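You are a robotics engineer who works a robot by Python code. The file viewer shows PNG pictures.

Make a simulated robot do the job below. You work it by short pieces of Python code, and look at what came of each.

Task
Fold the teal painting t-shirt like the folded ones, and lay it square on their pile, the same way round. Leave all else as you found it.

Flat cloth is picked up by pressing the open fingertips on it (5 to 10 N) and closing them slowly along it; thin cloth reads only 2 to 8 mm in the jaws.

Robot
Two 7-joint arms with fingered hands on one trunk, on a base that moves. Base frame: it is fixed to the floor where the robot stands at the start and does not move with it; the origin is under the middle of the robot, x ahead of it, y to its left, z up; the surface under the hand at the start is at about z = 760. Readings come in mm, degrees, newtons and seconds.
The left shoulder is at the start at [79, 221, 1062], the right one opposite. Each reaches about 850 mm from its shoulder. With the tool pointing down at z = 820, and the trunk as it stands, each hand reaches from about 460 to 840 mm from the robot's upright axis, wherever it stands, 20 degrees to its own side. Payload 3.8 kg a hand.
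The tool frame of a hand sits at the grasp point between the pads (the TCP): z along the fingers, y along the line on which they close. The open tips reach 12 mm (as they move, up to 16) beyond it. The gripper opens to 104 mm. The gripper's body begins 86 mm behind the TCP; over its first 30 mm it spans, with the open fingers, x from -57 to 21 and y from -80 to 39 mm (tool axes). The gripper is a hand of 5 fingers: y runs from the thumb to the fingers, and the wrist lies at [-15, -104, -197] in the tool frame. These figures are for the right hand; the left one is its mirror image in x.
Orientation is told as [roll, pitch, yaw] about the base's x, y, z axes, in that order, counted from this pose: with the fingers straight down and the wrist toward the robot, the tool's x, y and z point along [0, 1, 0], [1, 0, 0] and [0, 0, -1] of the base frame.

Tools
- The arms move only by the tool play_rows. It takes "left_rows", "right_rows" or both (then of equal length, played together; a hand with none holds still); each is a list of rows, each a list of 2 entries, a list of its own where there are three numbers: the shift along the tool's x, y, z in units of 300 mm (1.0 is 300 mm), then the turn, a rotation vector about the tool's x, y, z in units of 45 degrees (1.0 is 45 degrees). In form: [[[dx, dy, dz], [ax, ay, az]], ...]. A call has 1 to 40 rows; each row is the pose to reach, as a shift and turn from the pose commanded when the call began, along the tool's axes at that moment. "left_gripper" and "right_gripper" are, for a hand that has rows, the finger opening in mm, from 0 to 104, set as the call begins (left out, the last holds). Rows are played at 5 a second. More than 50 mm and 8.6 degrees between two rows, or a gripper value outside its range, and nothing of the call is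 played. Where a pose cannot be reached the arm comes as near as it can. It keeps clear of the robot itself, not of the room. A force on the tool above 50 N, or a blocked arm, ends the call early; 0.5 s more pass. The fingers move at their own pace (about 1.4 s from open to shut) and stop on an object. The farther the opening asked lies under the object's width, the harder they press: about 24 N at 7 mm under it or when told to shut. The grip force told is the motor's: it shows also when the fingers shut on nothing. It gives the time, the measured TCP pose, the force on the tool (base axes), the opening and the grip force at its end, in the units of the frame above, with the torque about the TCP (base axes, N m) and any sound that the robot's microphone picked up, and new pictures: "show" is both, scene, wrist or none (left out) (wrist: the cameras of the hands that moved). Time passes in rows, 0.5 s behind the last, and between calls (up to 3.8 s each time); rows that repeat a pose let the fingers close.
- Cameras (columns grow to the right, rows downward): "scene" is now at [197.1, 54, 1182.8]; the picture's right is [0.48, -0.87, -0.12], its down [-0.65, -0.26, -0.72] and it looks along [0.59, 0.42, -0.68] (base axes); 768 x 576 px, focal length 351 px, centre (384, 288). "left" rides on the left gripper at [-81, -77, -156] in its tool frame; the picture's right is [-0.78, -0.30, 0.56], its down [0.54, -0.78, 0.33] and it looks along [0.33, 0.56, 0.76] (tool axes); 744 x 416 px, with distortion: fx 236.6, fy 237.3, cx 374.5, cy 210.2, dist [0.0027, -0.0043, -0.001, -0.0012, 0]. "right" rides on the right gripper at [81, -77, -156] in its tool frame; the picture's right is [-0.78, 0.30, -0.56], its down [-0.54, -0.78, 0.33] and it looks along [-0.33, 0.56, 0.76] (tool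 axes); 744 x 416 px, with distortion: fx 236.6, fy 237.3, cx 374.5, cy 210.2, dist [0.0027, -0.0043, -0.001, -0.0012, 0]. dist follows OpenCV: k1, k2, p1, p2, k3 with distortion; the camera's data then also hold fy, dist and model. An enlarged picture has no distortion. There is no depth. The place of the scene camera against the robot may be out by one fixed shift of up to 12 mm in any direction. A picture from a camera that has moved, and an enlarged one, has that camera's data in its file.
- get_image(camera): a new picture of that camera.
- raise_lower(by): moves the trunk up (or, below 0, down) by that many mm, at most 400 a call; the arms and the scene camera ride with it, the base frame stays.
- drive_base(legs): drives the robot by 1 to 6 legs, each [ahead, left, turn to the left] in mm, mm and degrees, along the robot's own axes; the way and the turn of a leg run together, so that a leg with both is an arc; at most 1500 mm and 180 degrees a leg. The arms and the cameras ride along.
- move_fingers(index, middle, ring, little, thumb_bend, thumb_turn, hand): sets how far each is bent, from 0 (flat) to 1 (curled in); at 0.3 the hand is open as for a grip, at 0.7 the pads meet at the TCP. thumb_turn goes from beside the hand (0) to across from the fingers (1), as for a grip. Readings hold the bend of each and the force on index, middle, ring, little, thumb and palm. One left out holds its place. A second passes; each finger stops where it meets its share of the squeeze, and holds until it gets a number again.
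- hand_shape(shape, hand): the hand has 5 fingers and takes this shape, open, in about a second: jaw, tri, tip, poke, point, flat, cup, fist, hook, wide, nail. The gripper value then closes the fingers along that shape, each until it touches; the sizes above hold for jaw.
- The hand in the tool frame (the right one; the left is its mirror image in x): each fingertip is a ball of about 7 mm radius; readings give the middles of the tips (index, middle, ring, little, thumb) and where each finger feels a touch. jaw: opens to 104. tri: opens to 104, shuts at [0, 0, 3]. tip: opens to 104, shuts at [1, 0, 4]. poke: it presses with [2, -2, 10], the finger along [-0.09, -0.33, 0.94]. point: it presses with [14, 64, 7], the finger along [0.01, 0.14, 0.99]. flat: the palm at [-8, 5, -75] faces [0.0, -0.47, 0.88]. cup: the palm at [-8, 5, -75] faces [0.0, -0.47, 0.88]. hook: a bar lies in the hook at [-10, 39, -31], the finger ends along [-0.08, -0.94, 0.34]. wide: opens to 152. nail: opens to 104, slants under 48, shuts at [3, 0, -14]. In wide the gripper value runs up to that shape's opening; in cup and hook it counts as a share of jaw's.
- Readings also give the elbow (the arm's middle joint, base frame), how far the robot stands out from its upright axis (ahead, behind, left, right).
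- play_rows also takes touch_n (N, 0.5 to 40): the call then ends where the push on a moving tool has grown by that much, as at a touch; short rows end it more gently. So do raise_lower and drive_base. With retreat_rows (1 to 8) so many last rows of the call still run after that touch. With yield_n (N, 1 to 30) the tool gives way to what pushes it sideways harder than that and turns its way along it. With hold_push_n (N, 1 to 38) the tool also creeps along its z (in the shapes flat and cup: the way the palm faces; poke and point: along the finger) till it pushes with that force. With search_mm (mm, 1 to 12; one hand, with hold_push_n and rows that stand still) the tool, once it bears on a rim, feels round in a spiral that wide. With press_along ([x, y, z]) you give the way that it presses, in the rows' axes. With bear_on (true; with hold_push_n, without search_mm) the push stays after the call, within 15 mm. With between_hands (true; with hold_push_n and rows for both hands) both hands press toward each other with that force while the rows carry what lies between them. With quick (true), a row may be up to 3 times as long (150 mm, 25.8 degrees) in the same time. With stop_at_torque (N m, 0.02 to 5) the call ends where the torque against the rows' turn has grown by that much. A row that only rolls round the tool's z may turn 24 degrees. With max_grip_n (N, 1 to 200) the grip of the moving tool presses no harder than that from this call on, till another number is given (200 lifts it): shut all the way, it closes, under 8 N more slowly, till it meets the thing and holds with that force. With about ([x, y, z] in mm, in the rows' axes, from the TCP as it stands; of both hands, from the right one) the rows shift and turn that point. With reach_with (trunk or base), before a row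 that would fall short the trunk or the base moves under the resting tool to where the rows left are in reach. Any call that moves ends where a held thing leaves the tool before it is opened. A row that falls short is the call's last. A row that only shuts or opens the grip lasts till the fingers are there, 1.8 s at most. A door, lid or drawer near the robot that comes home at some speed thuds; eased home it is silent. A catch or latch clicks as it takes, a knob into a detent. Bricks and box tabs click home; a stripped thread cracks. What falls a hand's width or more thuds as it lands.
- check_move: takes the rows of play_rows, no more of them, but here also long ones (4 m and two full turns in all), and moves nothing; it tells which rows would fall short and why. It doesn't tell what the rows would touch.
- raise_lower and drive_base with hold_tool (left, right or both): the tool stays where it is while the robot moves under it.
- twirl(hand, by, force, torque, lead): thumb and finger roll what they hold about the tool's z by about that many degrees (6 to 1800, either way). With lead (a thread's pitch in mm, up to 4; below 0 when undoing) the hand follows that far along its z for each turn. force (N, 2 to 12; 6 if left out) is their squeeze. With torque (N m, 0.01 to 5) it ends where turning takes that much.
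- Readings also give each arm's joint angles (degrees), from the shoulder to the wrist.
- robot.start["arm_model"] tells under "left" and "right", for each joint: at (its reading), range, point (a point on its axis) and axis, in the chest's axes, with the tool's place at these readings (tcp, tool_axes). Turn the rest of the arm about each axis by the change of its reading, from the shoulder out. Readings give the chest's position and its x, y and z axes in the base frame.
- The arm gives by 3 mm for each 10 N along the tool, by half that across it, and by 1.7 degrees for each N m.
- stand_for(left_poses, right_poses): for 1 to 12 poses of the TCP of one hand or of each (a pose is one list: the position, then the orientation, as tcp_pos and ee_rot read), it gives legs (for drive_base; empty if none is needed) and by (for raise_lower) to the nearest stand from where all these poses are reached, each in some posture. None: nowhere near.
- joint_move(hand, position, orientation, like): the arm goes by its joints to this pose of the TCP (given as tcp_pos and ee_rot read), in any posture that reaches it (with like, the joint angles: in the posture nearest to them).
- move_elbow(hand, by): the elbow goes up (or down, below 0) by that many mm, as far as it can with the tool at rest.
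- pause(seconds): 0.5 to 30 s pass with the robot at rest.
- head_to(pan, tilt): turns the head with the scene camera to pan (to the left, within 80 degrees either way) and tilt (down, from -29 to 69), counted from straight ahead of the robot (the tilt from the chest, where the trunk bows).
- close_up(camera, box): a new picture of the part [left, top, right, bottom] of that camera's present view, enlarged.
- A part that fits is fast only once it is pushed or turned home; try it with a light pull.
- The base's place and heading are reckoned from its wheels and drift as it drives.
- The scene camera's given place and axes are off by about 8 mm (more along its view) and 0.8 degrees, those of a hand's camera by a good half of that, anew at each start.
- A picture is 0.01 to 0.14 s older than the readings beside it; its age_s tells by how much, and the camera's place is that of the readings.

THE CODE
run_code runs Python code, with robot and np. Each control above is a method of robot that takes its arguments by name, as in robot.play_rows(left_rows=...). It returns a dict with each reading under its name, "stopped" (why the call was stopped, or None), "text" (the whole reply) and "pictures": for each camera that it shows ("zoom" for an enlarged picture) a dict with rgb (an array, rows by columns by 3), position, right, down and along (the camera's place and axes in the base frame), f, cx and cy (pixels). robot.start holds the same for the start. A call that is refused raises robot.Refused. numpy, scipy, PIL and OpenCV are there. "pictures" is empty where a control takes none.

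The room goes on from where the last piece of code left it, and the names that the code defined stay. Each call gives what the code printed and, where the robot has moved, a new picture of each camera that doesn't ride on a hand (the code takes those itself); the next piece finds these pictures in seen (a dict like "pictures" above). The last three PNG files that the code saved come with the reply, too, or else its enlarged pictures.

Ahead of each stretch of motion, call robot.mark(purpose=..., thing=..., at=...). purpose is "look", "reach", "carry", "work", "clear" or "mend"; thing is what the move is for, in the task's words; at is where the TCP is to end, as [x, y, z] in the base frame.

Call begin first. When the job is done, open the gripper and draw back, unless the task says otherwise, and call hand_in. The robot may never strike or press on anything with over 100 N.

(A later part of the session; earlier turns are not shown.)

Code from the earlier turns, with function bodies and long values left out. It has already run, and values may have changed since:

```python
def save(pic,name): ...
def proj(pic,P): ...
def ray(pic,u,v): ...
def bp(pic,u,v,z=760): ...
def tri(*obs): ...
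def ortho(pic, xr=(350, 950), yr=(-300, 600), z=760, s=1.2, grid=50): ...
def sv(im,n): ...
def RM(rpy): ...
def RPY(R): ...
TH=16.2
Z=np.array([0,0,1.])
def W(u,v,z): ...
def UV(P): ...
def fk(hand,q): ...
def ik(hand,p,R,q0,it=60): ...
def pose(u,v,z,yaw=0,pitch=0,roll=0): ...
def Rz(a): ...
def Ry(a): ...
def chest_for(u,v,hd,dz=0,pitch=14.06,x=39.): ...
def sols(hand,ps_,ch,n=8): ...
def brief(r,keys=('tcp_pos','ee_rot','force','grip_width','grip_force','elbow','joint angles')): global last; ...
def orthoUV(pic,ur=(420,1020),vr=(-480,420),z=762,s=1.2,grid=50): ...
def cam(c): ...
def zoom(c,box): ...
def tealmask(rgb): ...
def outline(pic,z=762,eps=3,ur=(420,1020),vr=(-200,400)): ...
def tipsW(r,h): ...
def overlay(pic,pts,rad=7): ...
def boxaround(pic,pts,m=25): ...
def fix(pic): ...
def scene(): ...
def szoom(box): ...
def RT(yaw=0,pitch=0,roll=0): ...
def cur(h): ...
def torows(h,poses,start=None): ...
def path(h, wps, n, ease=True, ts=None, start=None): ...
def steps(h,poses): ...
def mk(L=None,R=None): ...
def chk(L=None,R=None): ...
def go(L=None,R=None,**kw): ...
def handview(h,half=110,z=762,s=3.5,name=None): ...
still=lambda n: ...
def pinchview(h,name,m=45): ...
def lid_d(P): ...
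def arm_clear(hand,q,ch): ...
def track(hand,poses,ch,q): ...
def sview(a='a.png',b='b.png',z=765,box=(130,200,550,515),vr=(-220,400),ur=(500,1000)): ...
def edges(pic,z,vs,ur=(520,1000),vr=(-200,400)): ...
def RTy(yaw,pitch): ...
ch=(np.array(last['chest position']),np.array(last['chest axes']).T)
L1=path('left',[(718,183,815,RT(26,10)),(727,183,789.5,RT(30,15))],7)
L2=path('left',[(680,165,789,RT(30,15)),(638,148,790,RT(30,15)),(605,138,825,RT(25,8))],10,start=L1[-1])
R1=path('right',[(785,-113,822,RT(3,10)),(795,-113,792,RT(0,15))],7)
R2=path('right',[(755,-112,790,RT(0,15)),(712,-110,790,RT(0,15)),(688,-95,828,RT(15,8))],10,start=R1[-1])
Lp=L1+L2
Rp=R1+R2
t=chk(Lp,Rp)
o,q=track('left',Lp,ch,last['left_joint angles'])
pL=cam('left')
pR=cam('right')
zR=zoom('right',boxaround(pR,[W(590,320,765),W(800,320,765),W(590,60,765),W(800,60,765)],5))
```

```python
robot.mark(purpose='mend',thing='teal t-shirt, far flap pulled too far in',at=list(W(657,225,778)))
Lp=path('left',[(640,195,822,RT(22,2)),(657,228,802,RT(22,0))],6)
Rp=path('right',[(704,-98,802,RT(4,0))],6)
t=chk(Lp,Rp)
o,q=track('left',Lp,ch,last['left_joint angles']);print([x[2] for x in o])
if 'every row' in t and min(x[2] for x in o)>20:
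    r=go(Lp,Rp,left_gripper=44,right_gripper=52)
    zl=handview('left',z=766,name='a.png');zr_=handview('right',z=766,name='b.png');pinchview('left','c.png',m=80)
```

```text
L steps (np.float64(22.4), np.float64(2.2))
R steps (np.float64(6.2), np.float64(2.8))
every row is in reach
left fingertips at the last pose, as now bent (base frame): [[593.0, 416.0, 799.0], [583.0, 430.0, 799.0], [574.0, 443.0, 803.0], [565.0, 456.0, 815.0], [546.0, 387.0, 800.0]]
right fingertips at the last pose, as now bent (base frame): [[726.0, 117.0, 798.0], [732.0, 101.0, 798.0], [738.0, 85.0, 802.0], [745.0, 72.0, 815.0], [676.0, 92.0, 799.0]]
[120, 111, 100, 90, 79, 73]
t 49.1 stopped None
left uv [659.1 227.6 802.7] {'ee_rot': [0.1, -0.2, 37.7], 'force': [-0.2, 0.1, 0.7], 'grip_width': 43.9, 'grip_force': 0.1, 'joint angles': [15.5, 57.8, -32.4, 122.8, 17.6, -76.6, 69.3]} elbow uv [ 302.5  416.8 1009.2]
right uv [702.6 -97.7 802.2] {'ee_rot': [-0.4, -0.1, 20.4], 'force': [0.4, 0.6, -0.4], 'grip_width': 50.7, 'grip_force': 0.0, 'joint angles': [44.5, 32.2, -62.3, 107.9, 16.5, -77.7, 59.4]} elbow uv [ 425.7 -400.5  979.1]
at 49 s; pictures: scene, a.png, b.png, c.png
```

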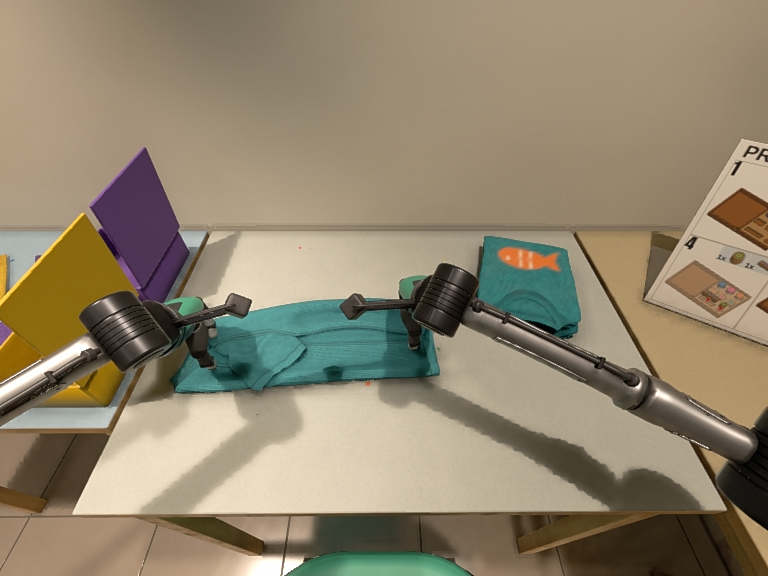

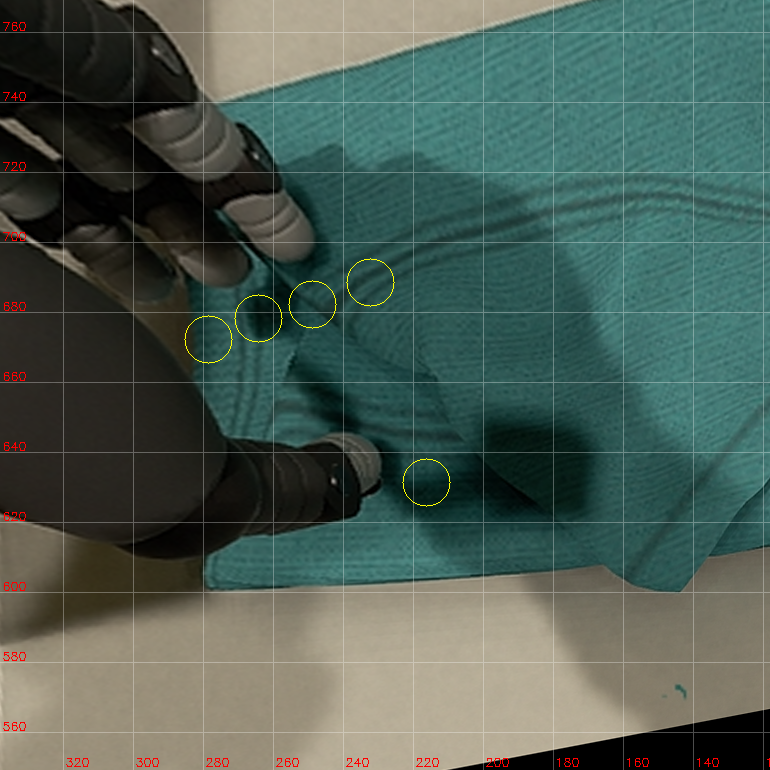

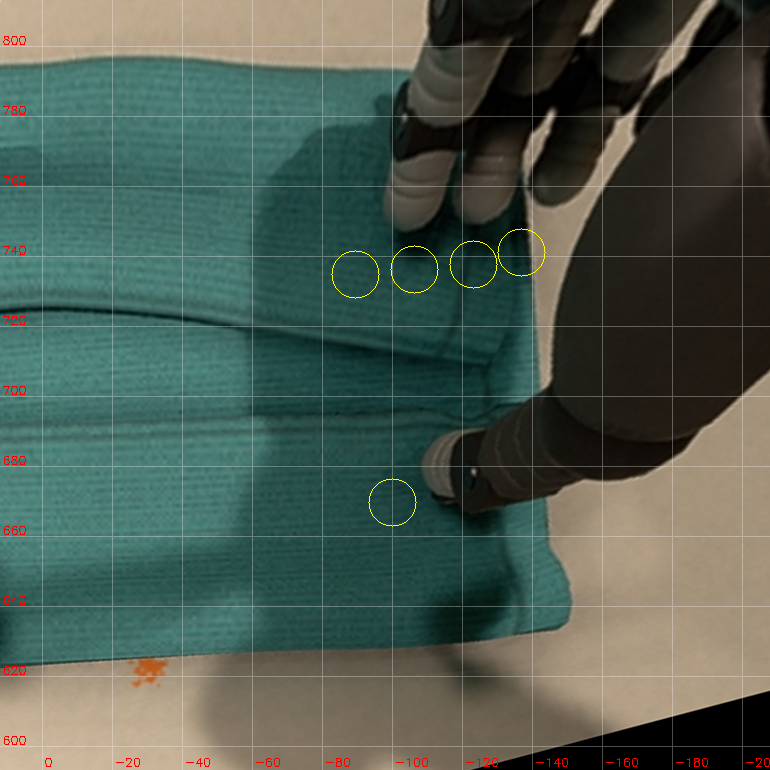

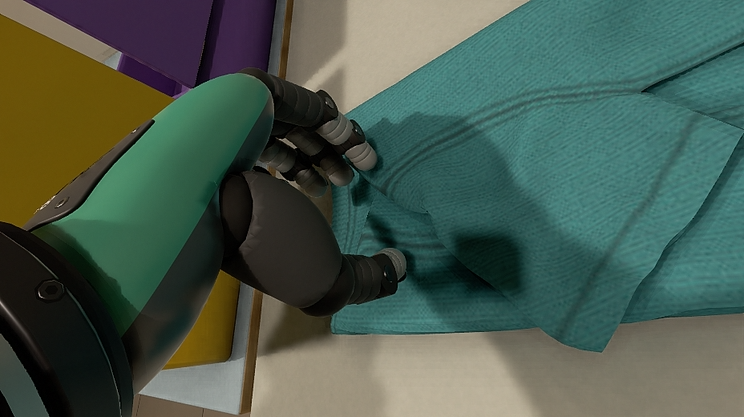

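```python
def RTl(yaw,pitch,roll): return RM([roll,pitch,TH+yaw])
def tcp_for(h,tipidx,target_uv,R,tips=None):
    t=np.array((tips if tips is not None else last[h+'_fingertips'])[tipidx]);return np.array(target_uv)-UV(R@t)
RL=RT(2,-3,10);c=tcp_for('left',4,(628,226,0),RL);print(c)
Lp=path('left',[(c[0],c[1],786,RL)],3,ease=False);Rp=path('right',[(703,-98,785,RT(4,-1))],3,ease=False)
Lp+= [Lp[-1]]*6;Rp+=[Rp[-1]]*6
r=go(Lp,Rp,hold_push_n=3)
for h in('left','right'): print(UV(tipsW(r,h)),UV(r[h+'_torque'])*100,r[h+'_mean force'])
pinchview('left','a.png',m=70);pinchview('right','b.png',m=70)
```

```text
[657.8 226.7   6. ]
t 51.1 stopped None
left uv [657.5 227.4 777. ] {'ee_rot': [10.0, -2.9, 18.2], 'force': [-0.3, 0.3, 1.7], 'grip_width': 43.7, 'grip_force': 0.0, 'joint angles': [15.8, 60.2, -38.7, 120.9, 12.6, -66.2, 54.7]} elbow uv [ 299.4  416.7 1023.7]
right uv [703.  -97.7 776.1] {'ee_rot': [0.4, -1.0, 20.0], 'force': [0.3, -0.2, 2.7], 'grip_width': 51.4, 'grip_force': 0.1, 'joint angles': [42.2, 32.0, -63.1, 105.3, 13.5, -73.3, 60.8]} elbow uv [ 416.9 -397.3  972.2]
[[686.7 222.9 773.4]
 [686.3 240.2 776.6]
 [687.2 255.  783.3]
 [685.9 268.2 798.2]
 [627.7 226.7 771.1]] [-1.8 -2.6  1. ] [-0.04, -0.18, 0.51]
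[[ 735.1  -89.8  772.8]
 [ 736.2 -106.6  773. ]
 [ 737.5 -123.6  776.5]
 [ 740.7 -137.6  788.8]
 [ 669.9  -99.9  772.9]] [-2.2 -0.4 -2. ] [0.18, -0.05, 0.6]
at 51 s; pictures: scene, a.png, b.png
```

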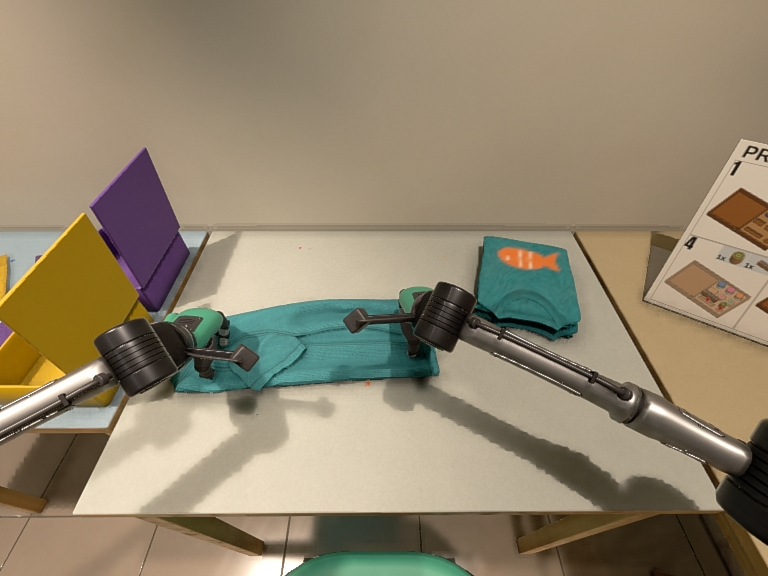

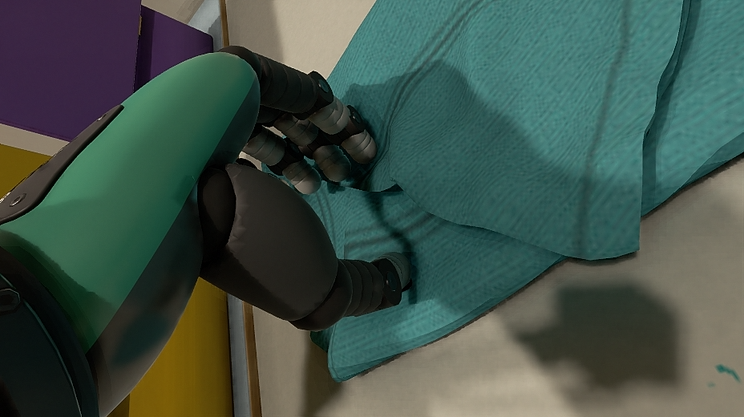

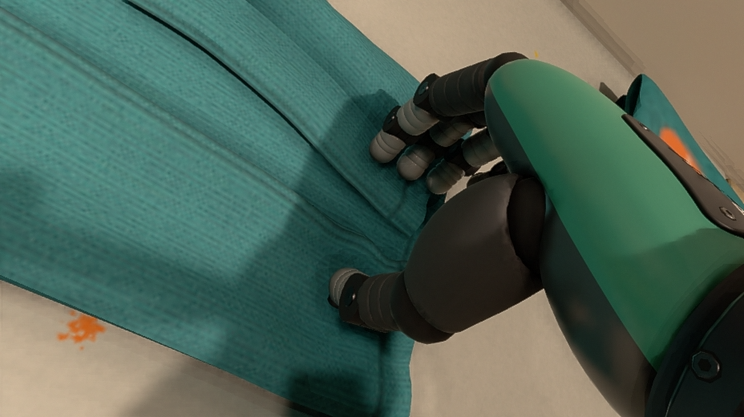

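```python
th=UV(tipsW(last,'left'))[4];RL=RT(8,-2.3,10)
c=th-UV(RL@np.array([0,-44,2.5]));print(c)
z0=last['left_tcp_pos'][2];zr0=last['right_tcp_pos'][2]
Lp=path('left',[(c[0],c[1],z0,RL)],2,ease=False);Rp=path('right',[(717,-96.7,zr0,RT(4,-1))],2,ease=False)
Lp+= [Lp[-1]]*1;Rp+=[Rp[-1]]*1
r=go(Lp,Rp,hold_push_n=2.5,left_gripper=74,right_gripper=79)
for h in('left','right'): print(UV(tipsW(r,h)),UV(r[h+'_torque'])*100)
zl=handview('left',z=766,name='a.png');zr_=handview('right',z=766,name='b.png');pinchview('left','c.png',m=80)
```

```text
[671.2 232.4 775.3]
t 52.2 stopped None
left uv [671.4 231.8 775.8] {'ee_rot': [9.8, -2.5, 24.4], 'force': [-1.0, -0.1, 2.0], 'grip_width': 69.1, 'grip_force': 11.1, 'joint angles': [18.2, 56.1, -38.4, 117.8, 11.7, -71.2, 56.4]} elbow uv [ 311.2  410.7 1004.7]
right uv [715.7 -96.2 776.7] {'ee_rot': [-0.1, -1.0, 20.3], 'force': [-0.8, -0.2, 1.8], 'grip_width': 75.8, 'grip_force': 10.7, 'joint angles': [43.4, 30.4, -62.8, 102.3, 14.1, -72.7, 59.4]} elbow uv [ 423.9 -389.6  967.3]
[[713.8 232.4 772.5]
 [710.5 248.9 775.1]
 [707.8 264.3 782.2]
 [706.7 275.9 797.8]
 [631.9 226.7 770.5]] [-6.1 11.2  2. ]
[[ 755.8  -87.9  773.3]
 [ 764.3 -103.5  774.2]
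 [ 761.4 -121.1  777.6]
 [ 760.  -134.2  789.4]
 [ 673.7  -99.4  771.6]] [-2.4  5.9  0. ]
at 53 s; pictures: scene, a.png, b.png, c.png
```

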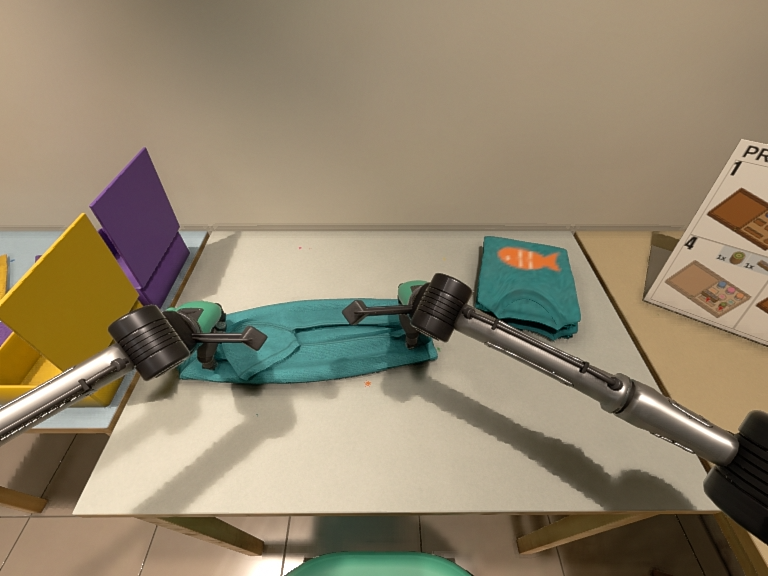

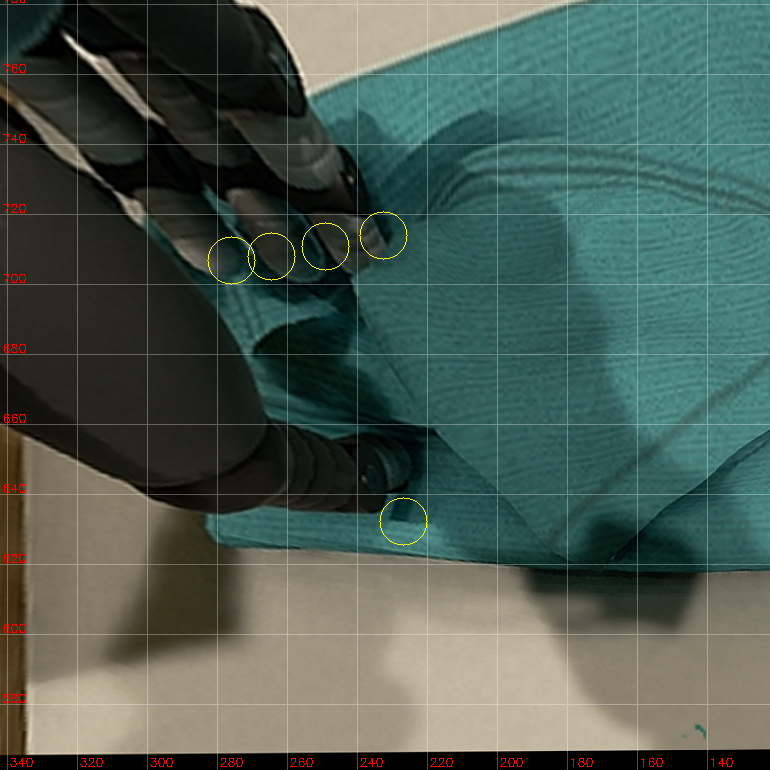

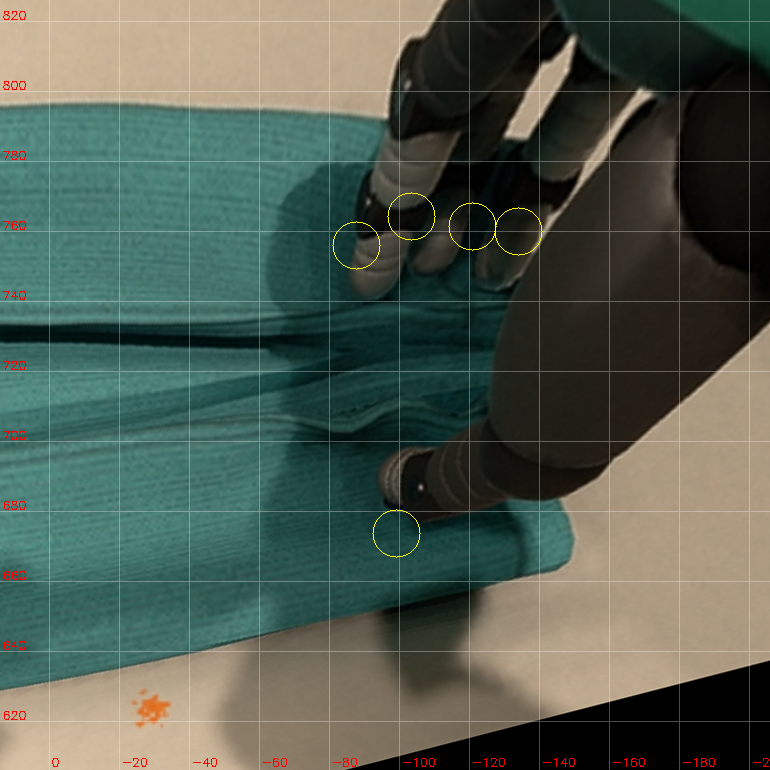

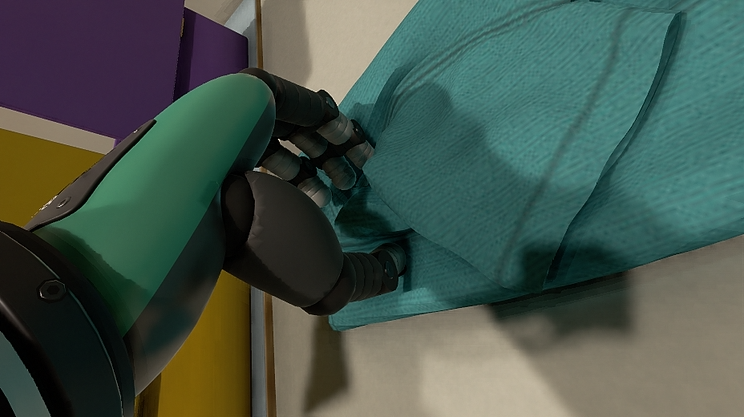

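```python
print(r['text'])
g=robot.get_image(camera='right');print(g['text'])
pic=g['pictures']['right'];T=tipsW(last,'right');zz=zoom('right',boxaround(pic,T,60));sv(overlay(zz,T),'a.png')
pic=cam('left');T=tipsW(last,'left');zz=zoom('left',boxaround(pic,T,60));sv(overlay(zz,T),'b.png')
save(szoom([160,270,460,420]),'c.png')
```

```text
time_s: 52.2
left_tcp_pos: [580.1, 409.9, 775.8]
left_ee_rot: [9.8, -2.5, 24.4]
left_force: [-1.0, -0.1, 2.0]
left_torque: [-0.09, 0.09, 0.02]
left_grip_width: 69.1
left_grip_force: 11.1
left_shape: jaw
left_bend: [0.43, 0.44, 0.44, 0.45, 0.44, 0.99]
left_finger forces: [0.0, 0.0, 0.0, 0.1, 0.1, 0.1]
left_fingertips: [[-6.2, 41.9, 4.1], [10.8, 41.1, 4.4], [27.4, 40.9, 0.0], [41.5, 42.1, -13.3], [0.0, -40.0, 3.6]]
left_joint angles: [18.2, 56.1, -38.4, 117.8, 11.7, -71.2, 56.4]
left_elbow: [184.3, 481.2, 1004.7]
right_tcp_pos: [714.1, 107.3, 776.7]
right_ee_rot: [-0.1, -1.0, 20.3]
right_force: [-0.8, -0.2, 1.8]
right_torque: [-0.04, 0.05, 0.0]
right_grip_width: 75.8
right_grip_force: 10.7
right_shape: jaw
right_bend: [0.44, 0.39, 0.42, 0.45, 0.4, 0.99]
right_finger forces: [0.1, 0.1, 0.0, 0.1, 0.1, 0.0]
right_fingertips: [[5.4, 40.5, 4.1], [-10.8, 47.9, 3.4], [-28.1, 43.8, -0.1], [-41.1, 41.7, -11.9], [-0.2, -42.2, 4.4]]
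right_joint angles: [43.4, 30.4, -62.8, 102.3, 14.1, -72.7, 59.4]
right_elbow: [515.8, -255.9, 967.3]
left joints allow a turn about the tool's z of: [220.0, -120.0]
right joints allow a turn about the tool's z of: [90.0, -170.0]
trunk travel left (down, up): [-250.0, 206.0]
robot x, y, heading: [216.3, 16.8, 16.5]
stands out: [579.0, 388.0, 533.0, 420.0]
chest position: [217.3, 15.2, 1179.4]
chest axes: [[0.9534, 0.2802, -0.1118], [-0.2819, 0.9594, 0.0], [0.1072, 0.0315, 0.9937]]
head pan, tilt: [0.0, 42.0]
taken
at 53 s; pictures: a.png, b.png, c.png
```

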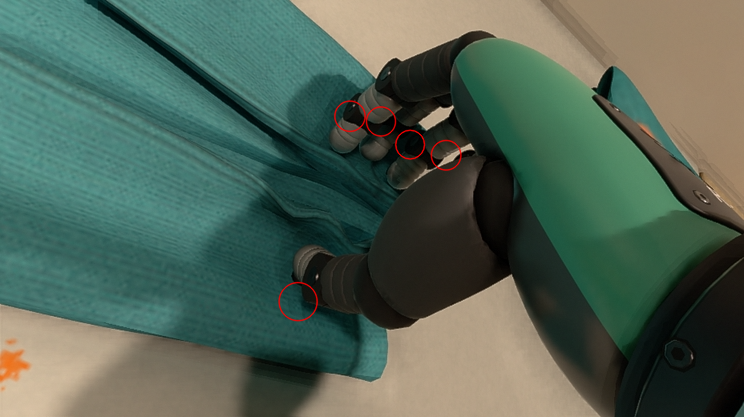

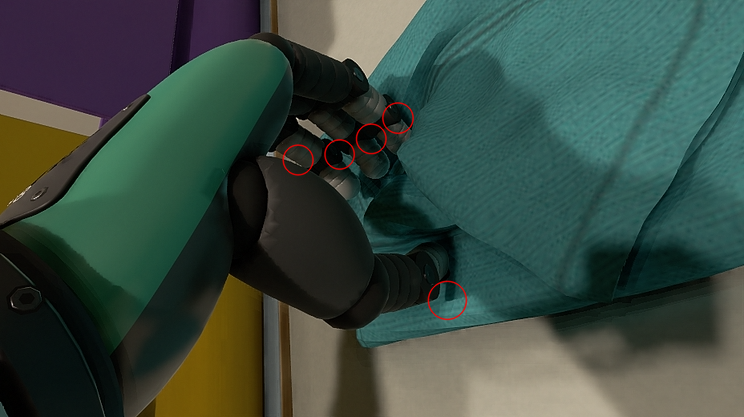

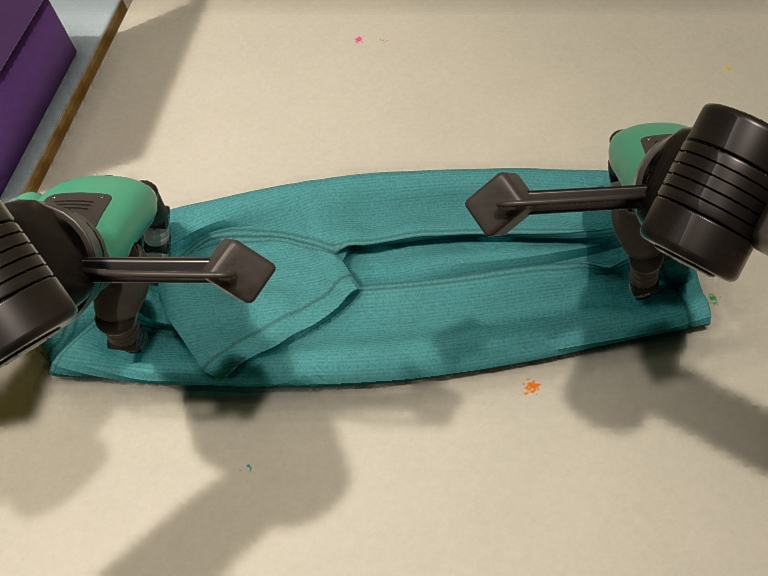

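```python
r=robot.pause(seconds=0.5);brief(r)
for h in('left','right'): print(r[h+'_fingertips'],r[h+'_bend'],r[h+'_mean force'],r[h+'_torque'])
pic=cam('right');T=tipsW(last,'right');zz=zoom('right',boxaround(pic,T,60));sv(overlay(zz,T),'a.png')
pic=cam('left');T=tipsW(last,'left');zz=zoom('left',boxaround(pic,T,60));sv(overlay(zz,T),'b.png')
```

```text
t 53.7 stopped None
left uv [671.7 231.8 775.7] {'ee_rot': [9.8, -2.5, 24.4], 'force': [1.1, 0.2, 0.9], 'grip_width': 42.2, 'grip_force': 0.5, 'joint angles': [18.1, 56.1, -38.4, 117.8, 11.6, -71.2, 56.4]} elbow uv [ 311.2  410.7 1004.7]
right uv [715.9 -95.9 776.4] {'ee_rot': [0.0, -1.0, 20.2], 'force': [0.5, 0.6, 3.5], 'grip_width': 44.8, 'grip_force': 0.7, 'joint angles': [43.4, 30.4, -62.8, 102.3, 14.1, -72.7, 59.5]} elbow uv [ 423.9 -389.6  967.3]
[[-5.9, 29.5, 3.8], [11.4, 25.8, 3.3], [27.1, 22.4, 0.2], [41.5, 24.1, -12.0], [0.0, -27.0, 2.4]] [0.53, 0.56, 0.59, 0.59, 0.53, 1.0] [0.13, -0.46, 1.28] [0.01, -0.04, 0.0]
[[6.1, 27.9, 3.9], [-10.5, 30.9, 4.2], [-27.8, 23.9, 0.2], [-43.2, 26.9, -11.9], [-0.6, -30.8, 2.7]] [0.54, 0.51, 0.57, 0.57, 0.52, 1.0] [-0.13, 0.53, 2.44] [-0.04, 0.0, 0.0]
at 55 s; pictures: scene, a.png, b.png
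```

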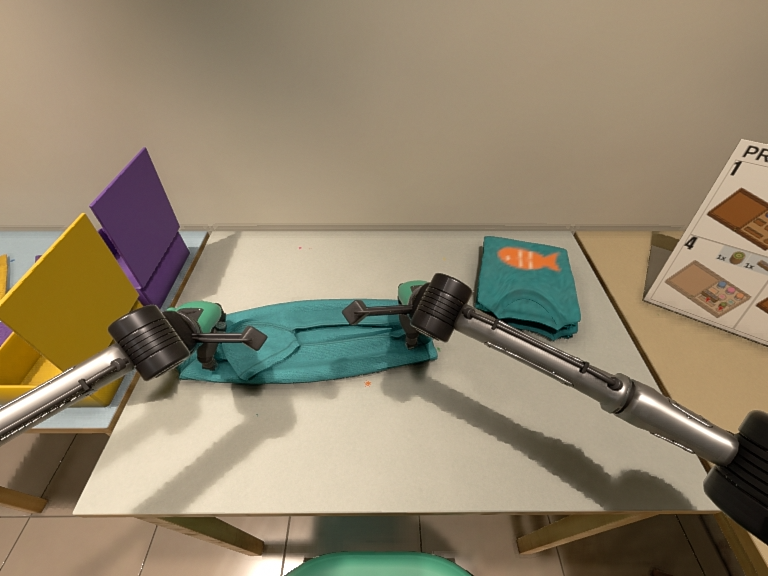

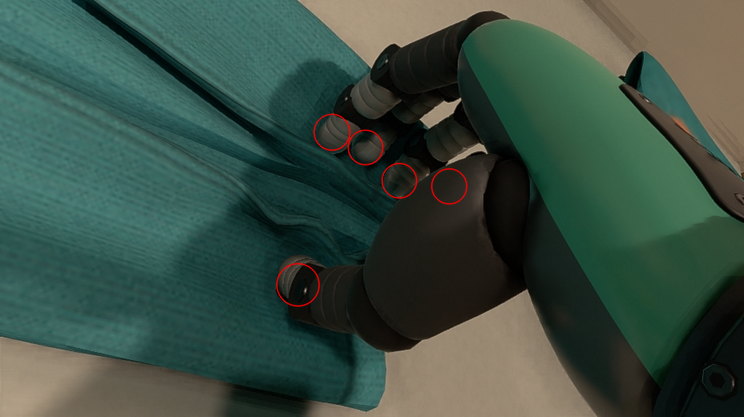

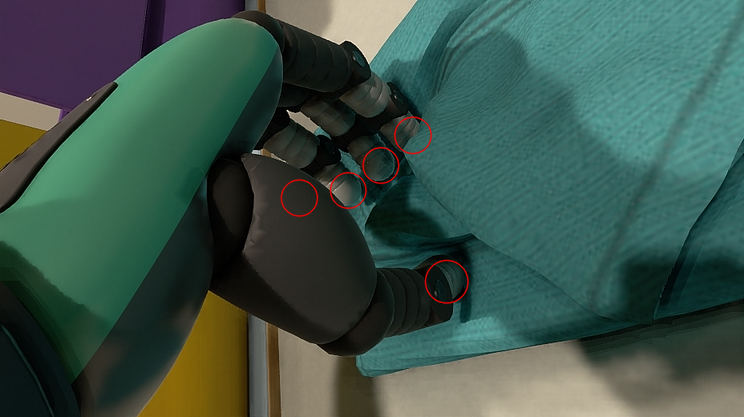

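```python
r=robot.pause(seconds=0.5);brief(r)
for h in('left','right'): print(r[h+'_fingertips'],r[h+'_bend'],r[h+'_mean force'],r[h+'_torque'])
save(szoom([160,270,460,420]),'c.png')
```

```text
t 55.5 stopped None
left uv [671.6 231.8 775.7] {'ee_rot': [9.8, -2.5, 24.4], 'force': [0.1, -0.2, 0.9], 'grip_width': 42.3, 'grip_force': 0.2, 'joint angles': [18.1, 56.1, -38.4, 117.8, 11.6, -71.2, 56.4]} elbow uv [ 311.2  410.7 1004.7]
right uv [715.7 -96.  776.4] {'ee_rot': [0.0, -1.0, 20.2], 'force': [-0.3, 0.2, 2.8], 'grip_width': 44.1, 'grip_force': 0.3, 'joint angles': [43.4, 30.4, -62.8, 102.3, 14.1, -72.7, 59.4]} elbow uv [ 423.9 -389.6  967.3]
[[-5.9, 29.5, 3.8], [11.4, 25.8, 3.3], [27.1, 22.4, 0.2], [41.5, 24.1, -12.0], [0.0, -28.6, 1.9]] [0.53, 0.56, 0.59, 0.59, 0.53, 1.0] [0.47, -0.12, 1.2] [0.0, 0.0, -0.02]
[[5.6, 27.1, 4.1], [-10.5, 30.9, 4.2], [-28.3, 23.1, -0.4], [-43.1, 26.4, -12.3], [0.4, -30.6, 2.6]] [0.54, 0.51, 0.58, 0.58, 0.53, 1.0] [-0.14, 0.48, 2.43] [0.0, -0.01, -0.02]
at 56 s; pictures: scene, c.png
```

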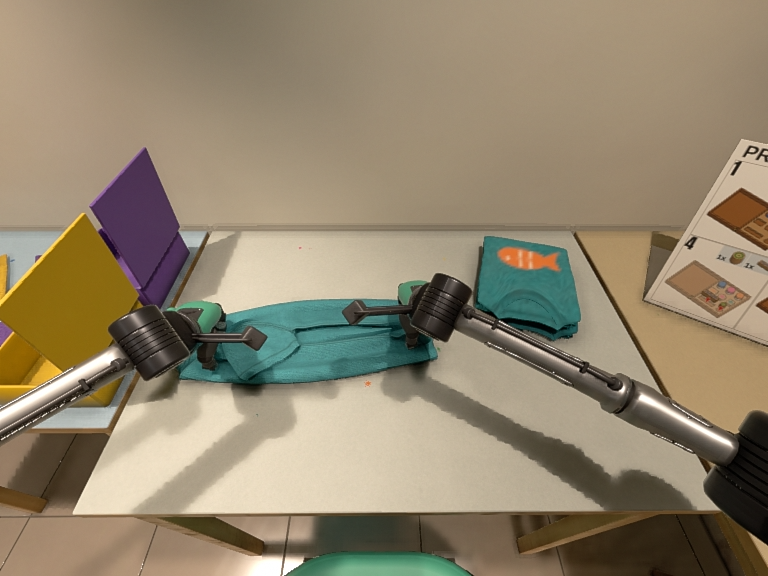

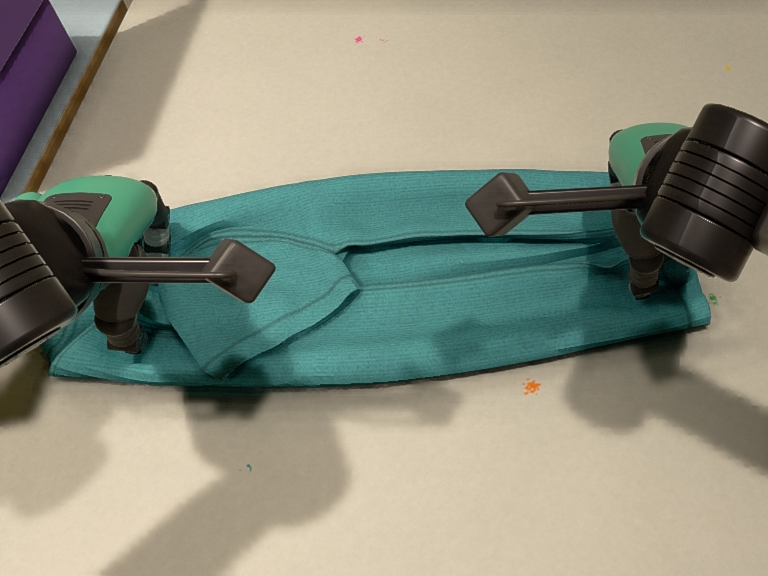

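```python
pl_,Rl_=cur('left');pr_,Rr_=cur('right')
Lp=[(pl_,Rl_)]*2+[(pl_+Z*d,Rl_) for d in(4,14,28,40)]
Rp=[(pr_,Rr_)]*2+[(pr_+Z*d,Rr_) for d in(4,14,28,40)]
r=go(Lp,Rp,left_gripper=66,right_gripper=74,max_grip_n=200)
for h in('left','right'): print(r[h+'_fingertips'])
pL=cam('left');pR=cam('right')
sv(orthoUV(pL,ur=(560,850),vr=(-170,340),z=765,s=2.2,grid=20),'a.png');sv(orthoUV(pR,ur=(560,850),vr=(-170,340),z=765,s=2.2,grid=20),'b.png')
save(szoom([160,270,460,420]),'c.png')
```

```text
t 57.8 stopped stopped in row 6 (right hand): the held thing left the tool; the commanded pose is now the measured one
left uv [670.6 230.8 793.5] {'ee_rot': [9.8, -2.5, 24.3], 'force': [0.0, -0.2, -0.6], 'grip_width': 64.4, 'grip_force': 0.2, 'joint angles': [18.6, 56.9, -37.1, 120.1, 13.4, -73.2, 55.7]} elbow uv [ 313.2  411.7 1009.4]
right uv [716.6 -97.7 790.7] {'ee_rot': [0.0, -0.9, 20.2], 'force': [-0.4, 0.4, 0.0], 'grip_width': 71.1, 'grip_force': 0.0, 'joint angles': [44.0, 30.8, -61.5, 104.3, 15.3, -74.8, 58.5]} elbow uv [ 424.8 -396.3  975.7]
[[-4.8, 39.8, 4.1], [11.5, 39.9, 4.3], [26.2, 40.9, -0.2], [43.3, 42.2, -13.0], [-0.3, -40.6, 3.3]]
[[5.4, 44.3, 4.1], [-10.5, 44.5, 3.8], [-27.8, 44.7, 0.5], [-41.6, 44.1, -13.8], [0.5, -43.5, 3.0]]
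at 58 s; pictures: scene, a.png, b.png, c.png
```

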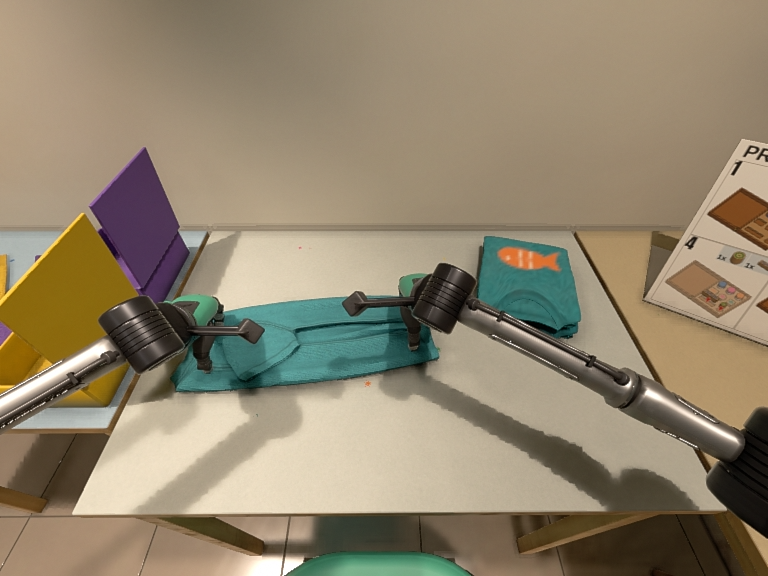

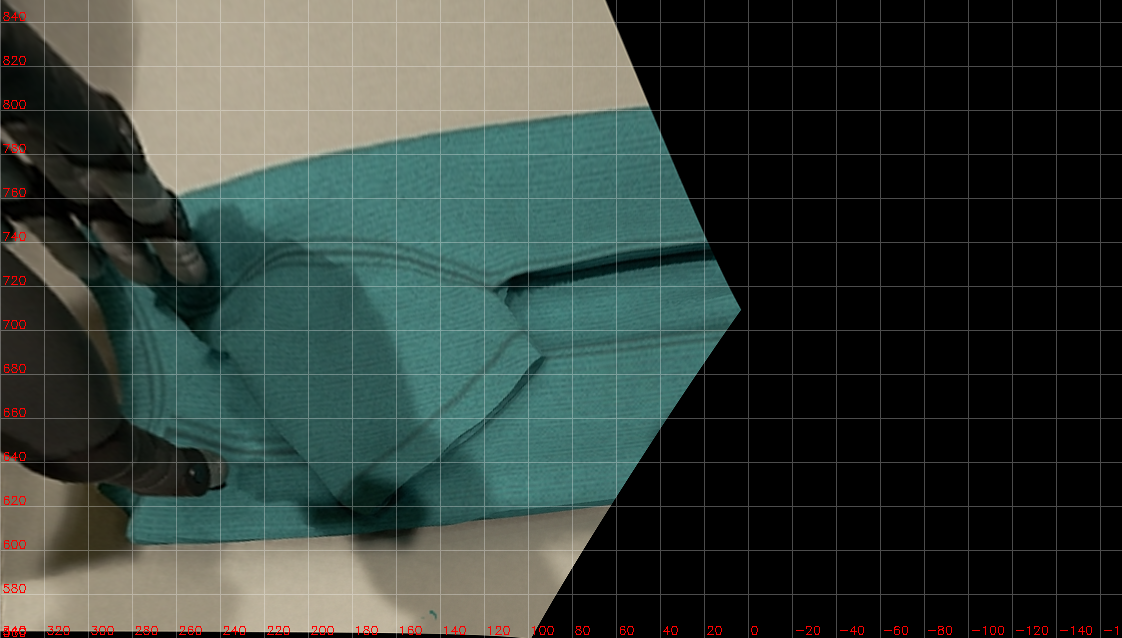

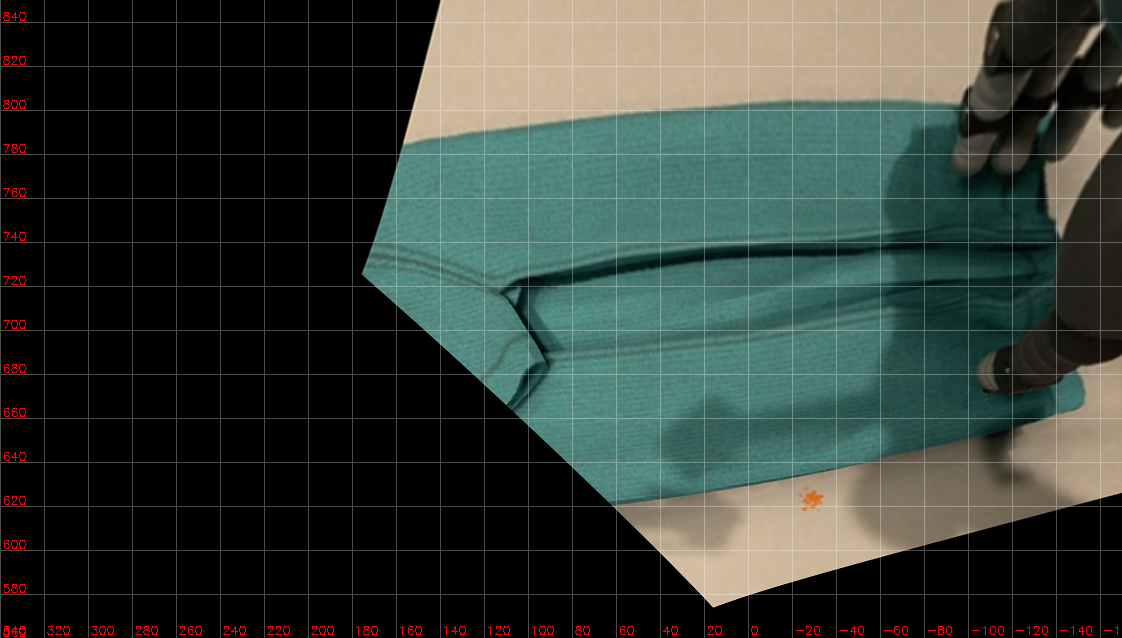

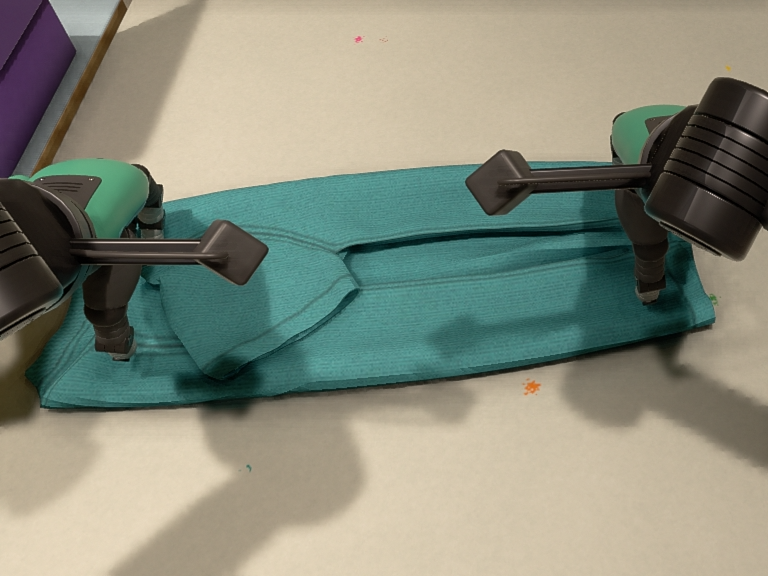

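```python
pinchview('right','a.png',m=75);pinchview('left','b.png',m=85);save(szoom([370,285,460,375]),'c.png')
```

```text
at 58 s; pictures: a.png, b.png, c.png
```

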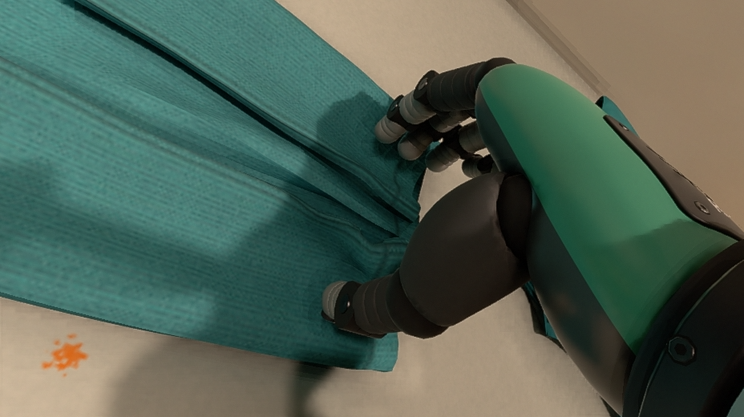

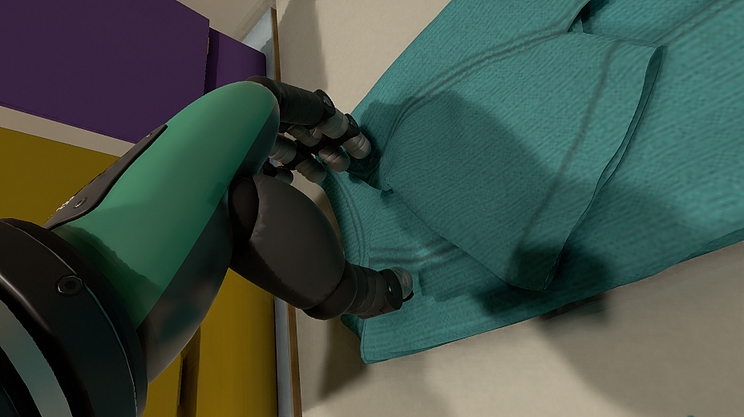

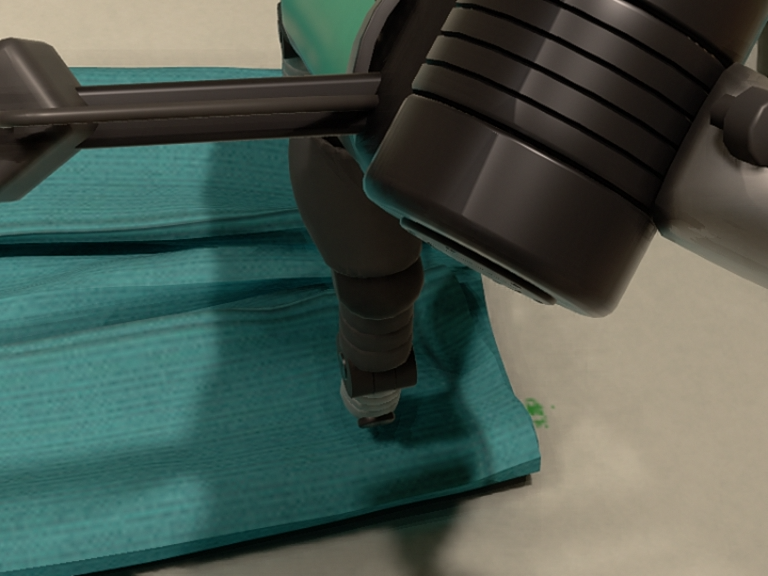

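```python
Lp=path('left',[(671,231,781,RT(8,-2.3,10))],3,ease=False);Rp=path('right',[(718,-104,782,RT(4,-2.2))],3,ease=False)
Lp+= [Lp[-1]]*5;Rp+=[Rp[-1]]*5
r=go(Lp,Rp,hold_push_n=3.5,left_gripper=65,right_gripper=62)
for h in('left','right'): print(UV(tipsW(r,h)),UV(r[h+'_torque'])*100,r[h+'_mean force'])
pinchview('left','a.png',m=70);pinchview('right','b.png',m=70)
```

```text
t 60.1 stopped None
left uv [670.9 233.6 776.7] {'ee_rot': [9.8, -2.3, 24.3], 'force': [-0.4, 0.4, 4.6], 'grip_width': 60.9, 'grip_force': 5.2, 'joint angles': [17.9, 55.7, -37.9, 117.6, 11.8, -71.3, 55.9]} elbow uv [ 310.6  404.8 1004. ]
right uv [ 718.  -104.9  775.2] {'ee_rot': [-0.1, -2.3, 20.2], 'force': [-0.4, -0.7, 3.0], 'grip_width': 60.7, 'grip_force': 0.0, 'joint angles': [42.3, 31.6, -62.0, 103.2, 12.8, -71.6, 59.3]} elbow uv [ 417.8 -396.9  969.2]
[[706.3 233.2 772. ]
 [706.6 250.  776.3]
 [700.5 264.8 782.4]
 [700.5 278.1 798.5]
 [634.1 229.2 772.2]] [-4.3 13.8 -1. ] [-0.1, -0.97, 3.57]
[[ 755.3  -96.5  772.2]
 [ 756.2 -113.6  772.2]
 [ 759.2 -130.1  776.9]
 [ 761.3 -144.7  789.6]
 [ 679.  -107.5  771.7]] [-4.1 14.7 -3. ] [0.11, 0.0, 1.83]
at 61 s; pictures: scene, a.png, b.png
```

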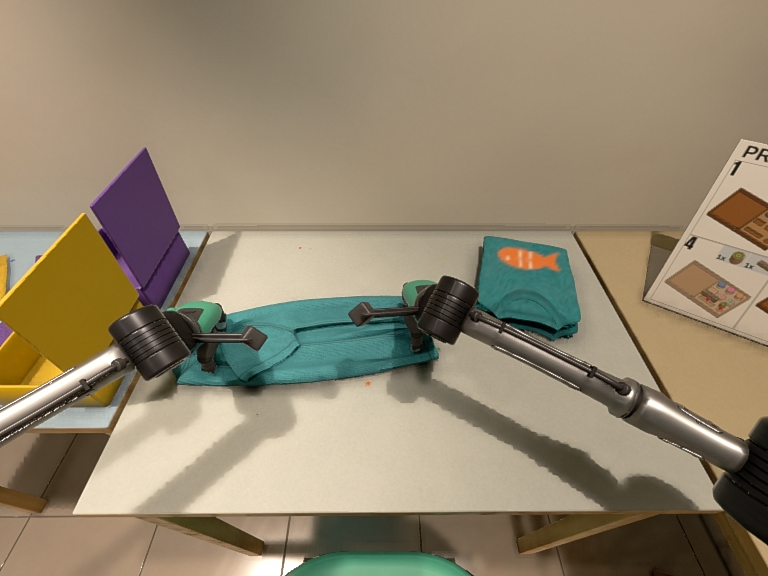

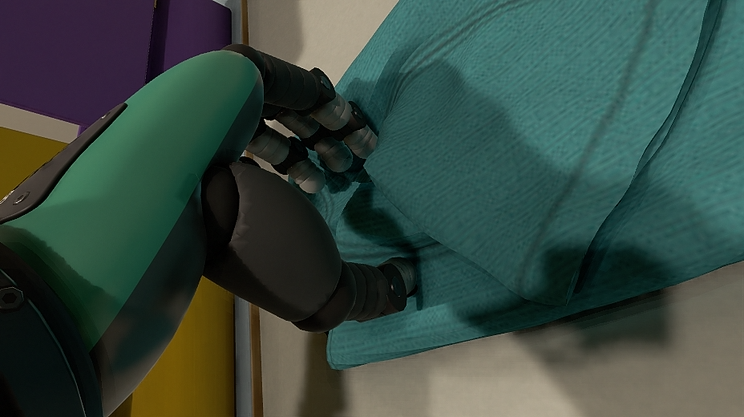

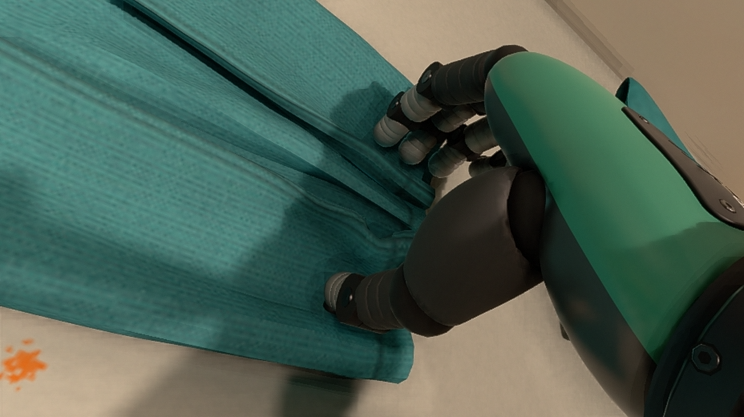

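```python
zl0=last['left_tcp_pos'][2]-1.2;zr0=last['right_tcp_pos'][2]-1.0
RL=RT(15,-0.6,10);c=np.array([636,229,0])-UV(RL@np.array([0,-58,2]));print(c)
Lp=path('left',[(c[0],c[1],zl0-0.3,RL)],3,ease=False);RR_=RT(4,-0.6)
Rp=path('right',[(712,-105,zr0-0.3,RR_)],3,ease=False)
Lp+=[(Lp[-1][0]+Z*d,RL) for d in(0,5,16,30,40)];Rp+=[(Rp[-1][0]+Z*d,RR_) for d in(0,5,16,30,40)]
r=go(Lp,Rp,left_gripper=102,right_gripper=102)
def maps(z=765):
    pL=cam('left');pR=cam('right')
    sv(orthoUV(pL,ur=(560,850),vr=(-170,340),z=z,s=2.2,grid=20),'a.png');sv(orthoUV(pR,ur=(560,850),vr=(-170,340),z=z,s=2.2,grid=20),'b.png')
    save(szoom([160,270,460,420]),'c.png')
maps()
```

```text
[692.1 243.7   2.6]
t 62.9 stopped None
left uv [691.2 242.6 815.3] {'ee_rot': [10.0, -0.8, 31.0], 'force': [-0.5, -0.4, 0.6], 'grip_width': 96.0, 'grip_force': 0.0, 'joint angles': [23.7, 52.5, -34.9, 116.4, 16.1, -81.2, 54.4]} elbow uv [332.2 399.1 997.1]
right uv [ 713.3 -105.6  812.6] {'ee_rot': [0.1, -0.6, 20.0], 'force': [0.5, -1.5, -0.7], 'grip_width': 98.0, 'grip_force': 0.1, 'joint angles': [44.1, 32.3, -59.5, 107.8, 17.3, -77.7, 57.4]} elbow uv [ 426.  -399.3  978.6]
at 65 s; pictures: scene, a.png, b.png, c.png
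```

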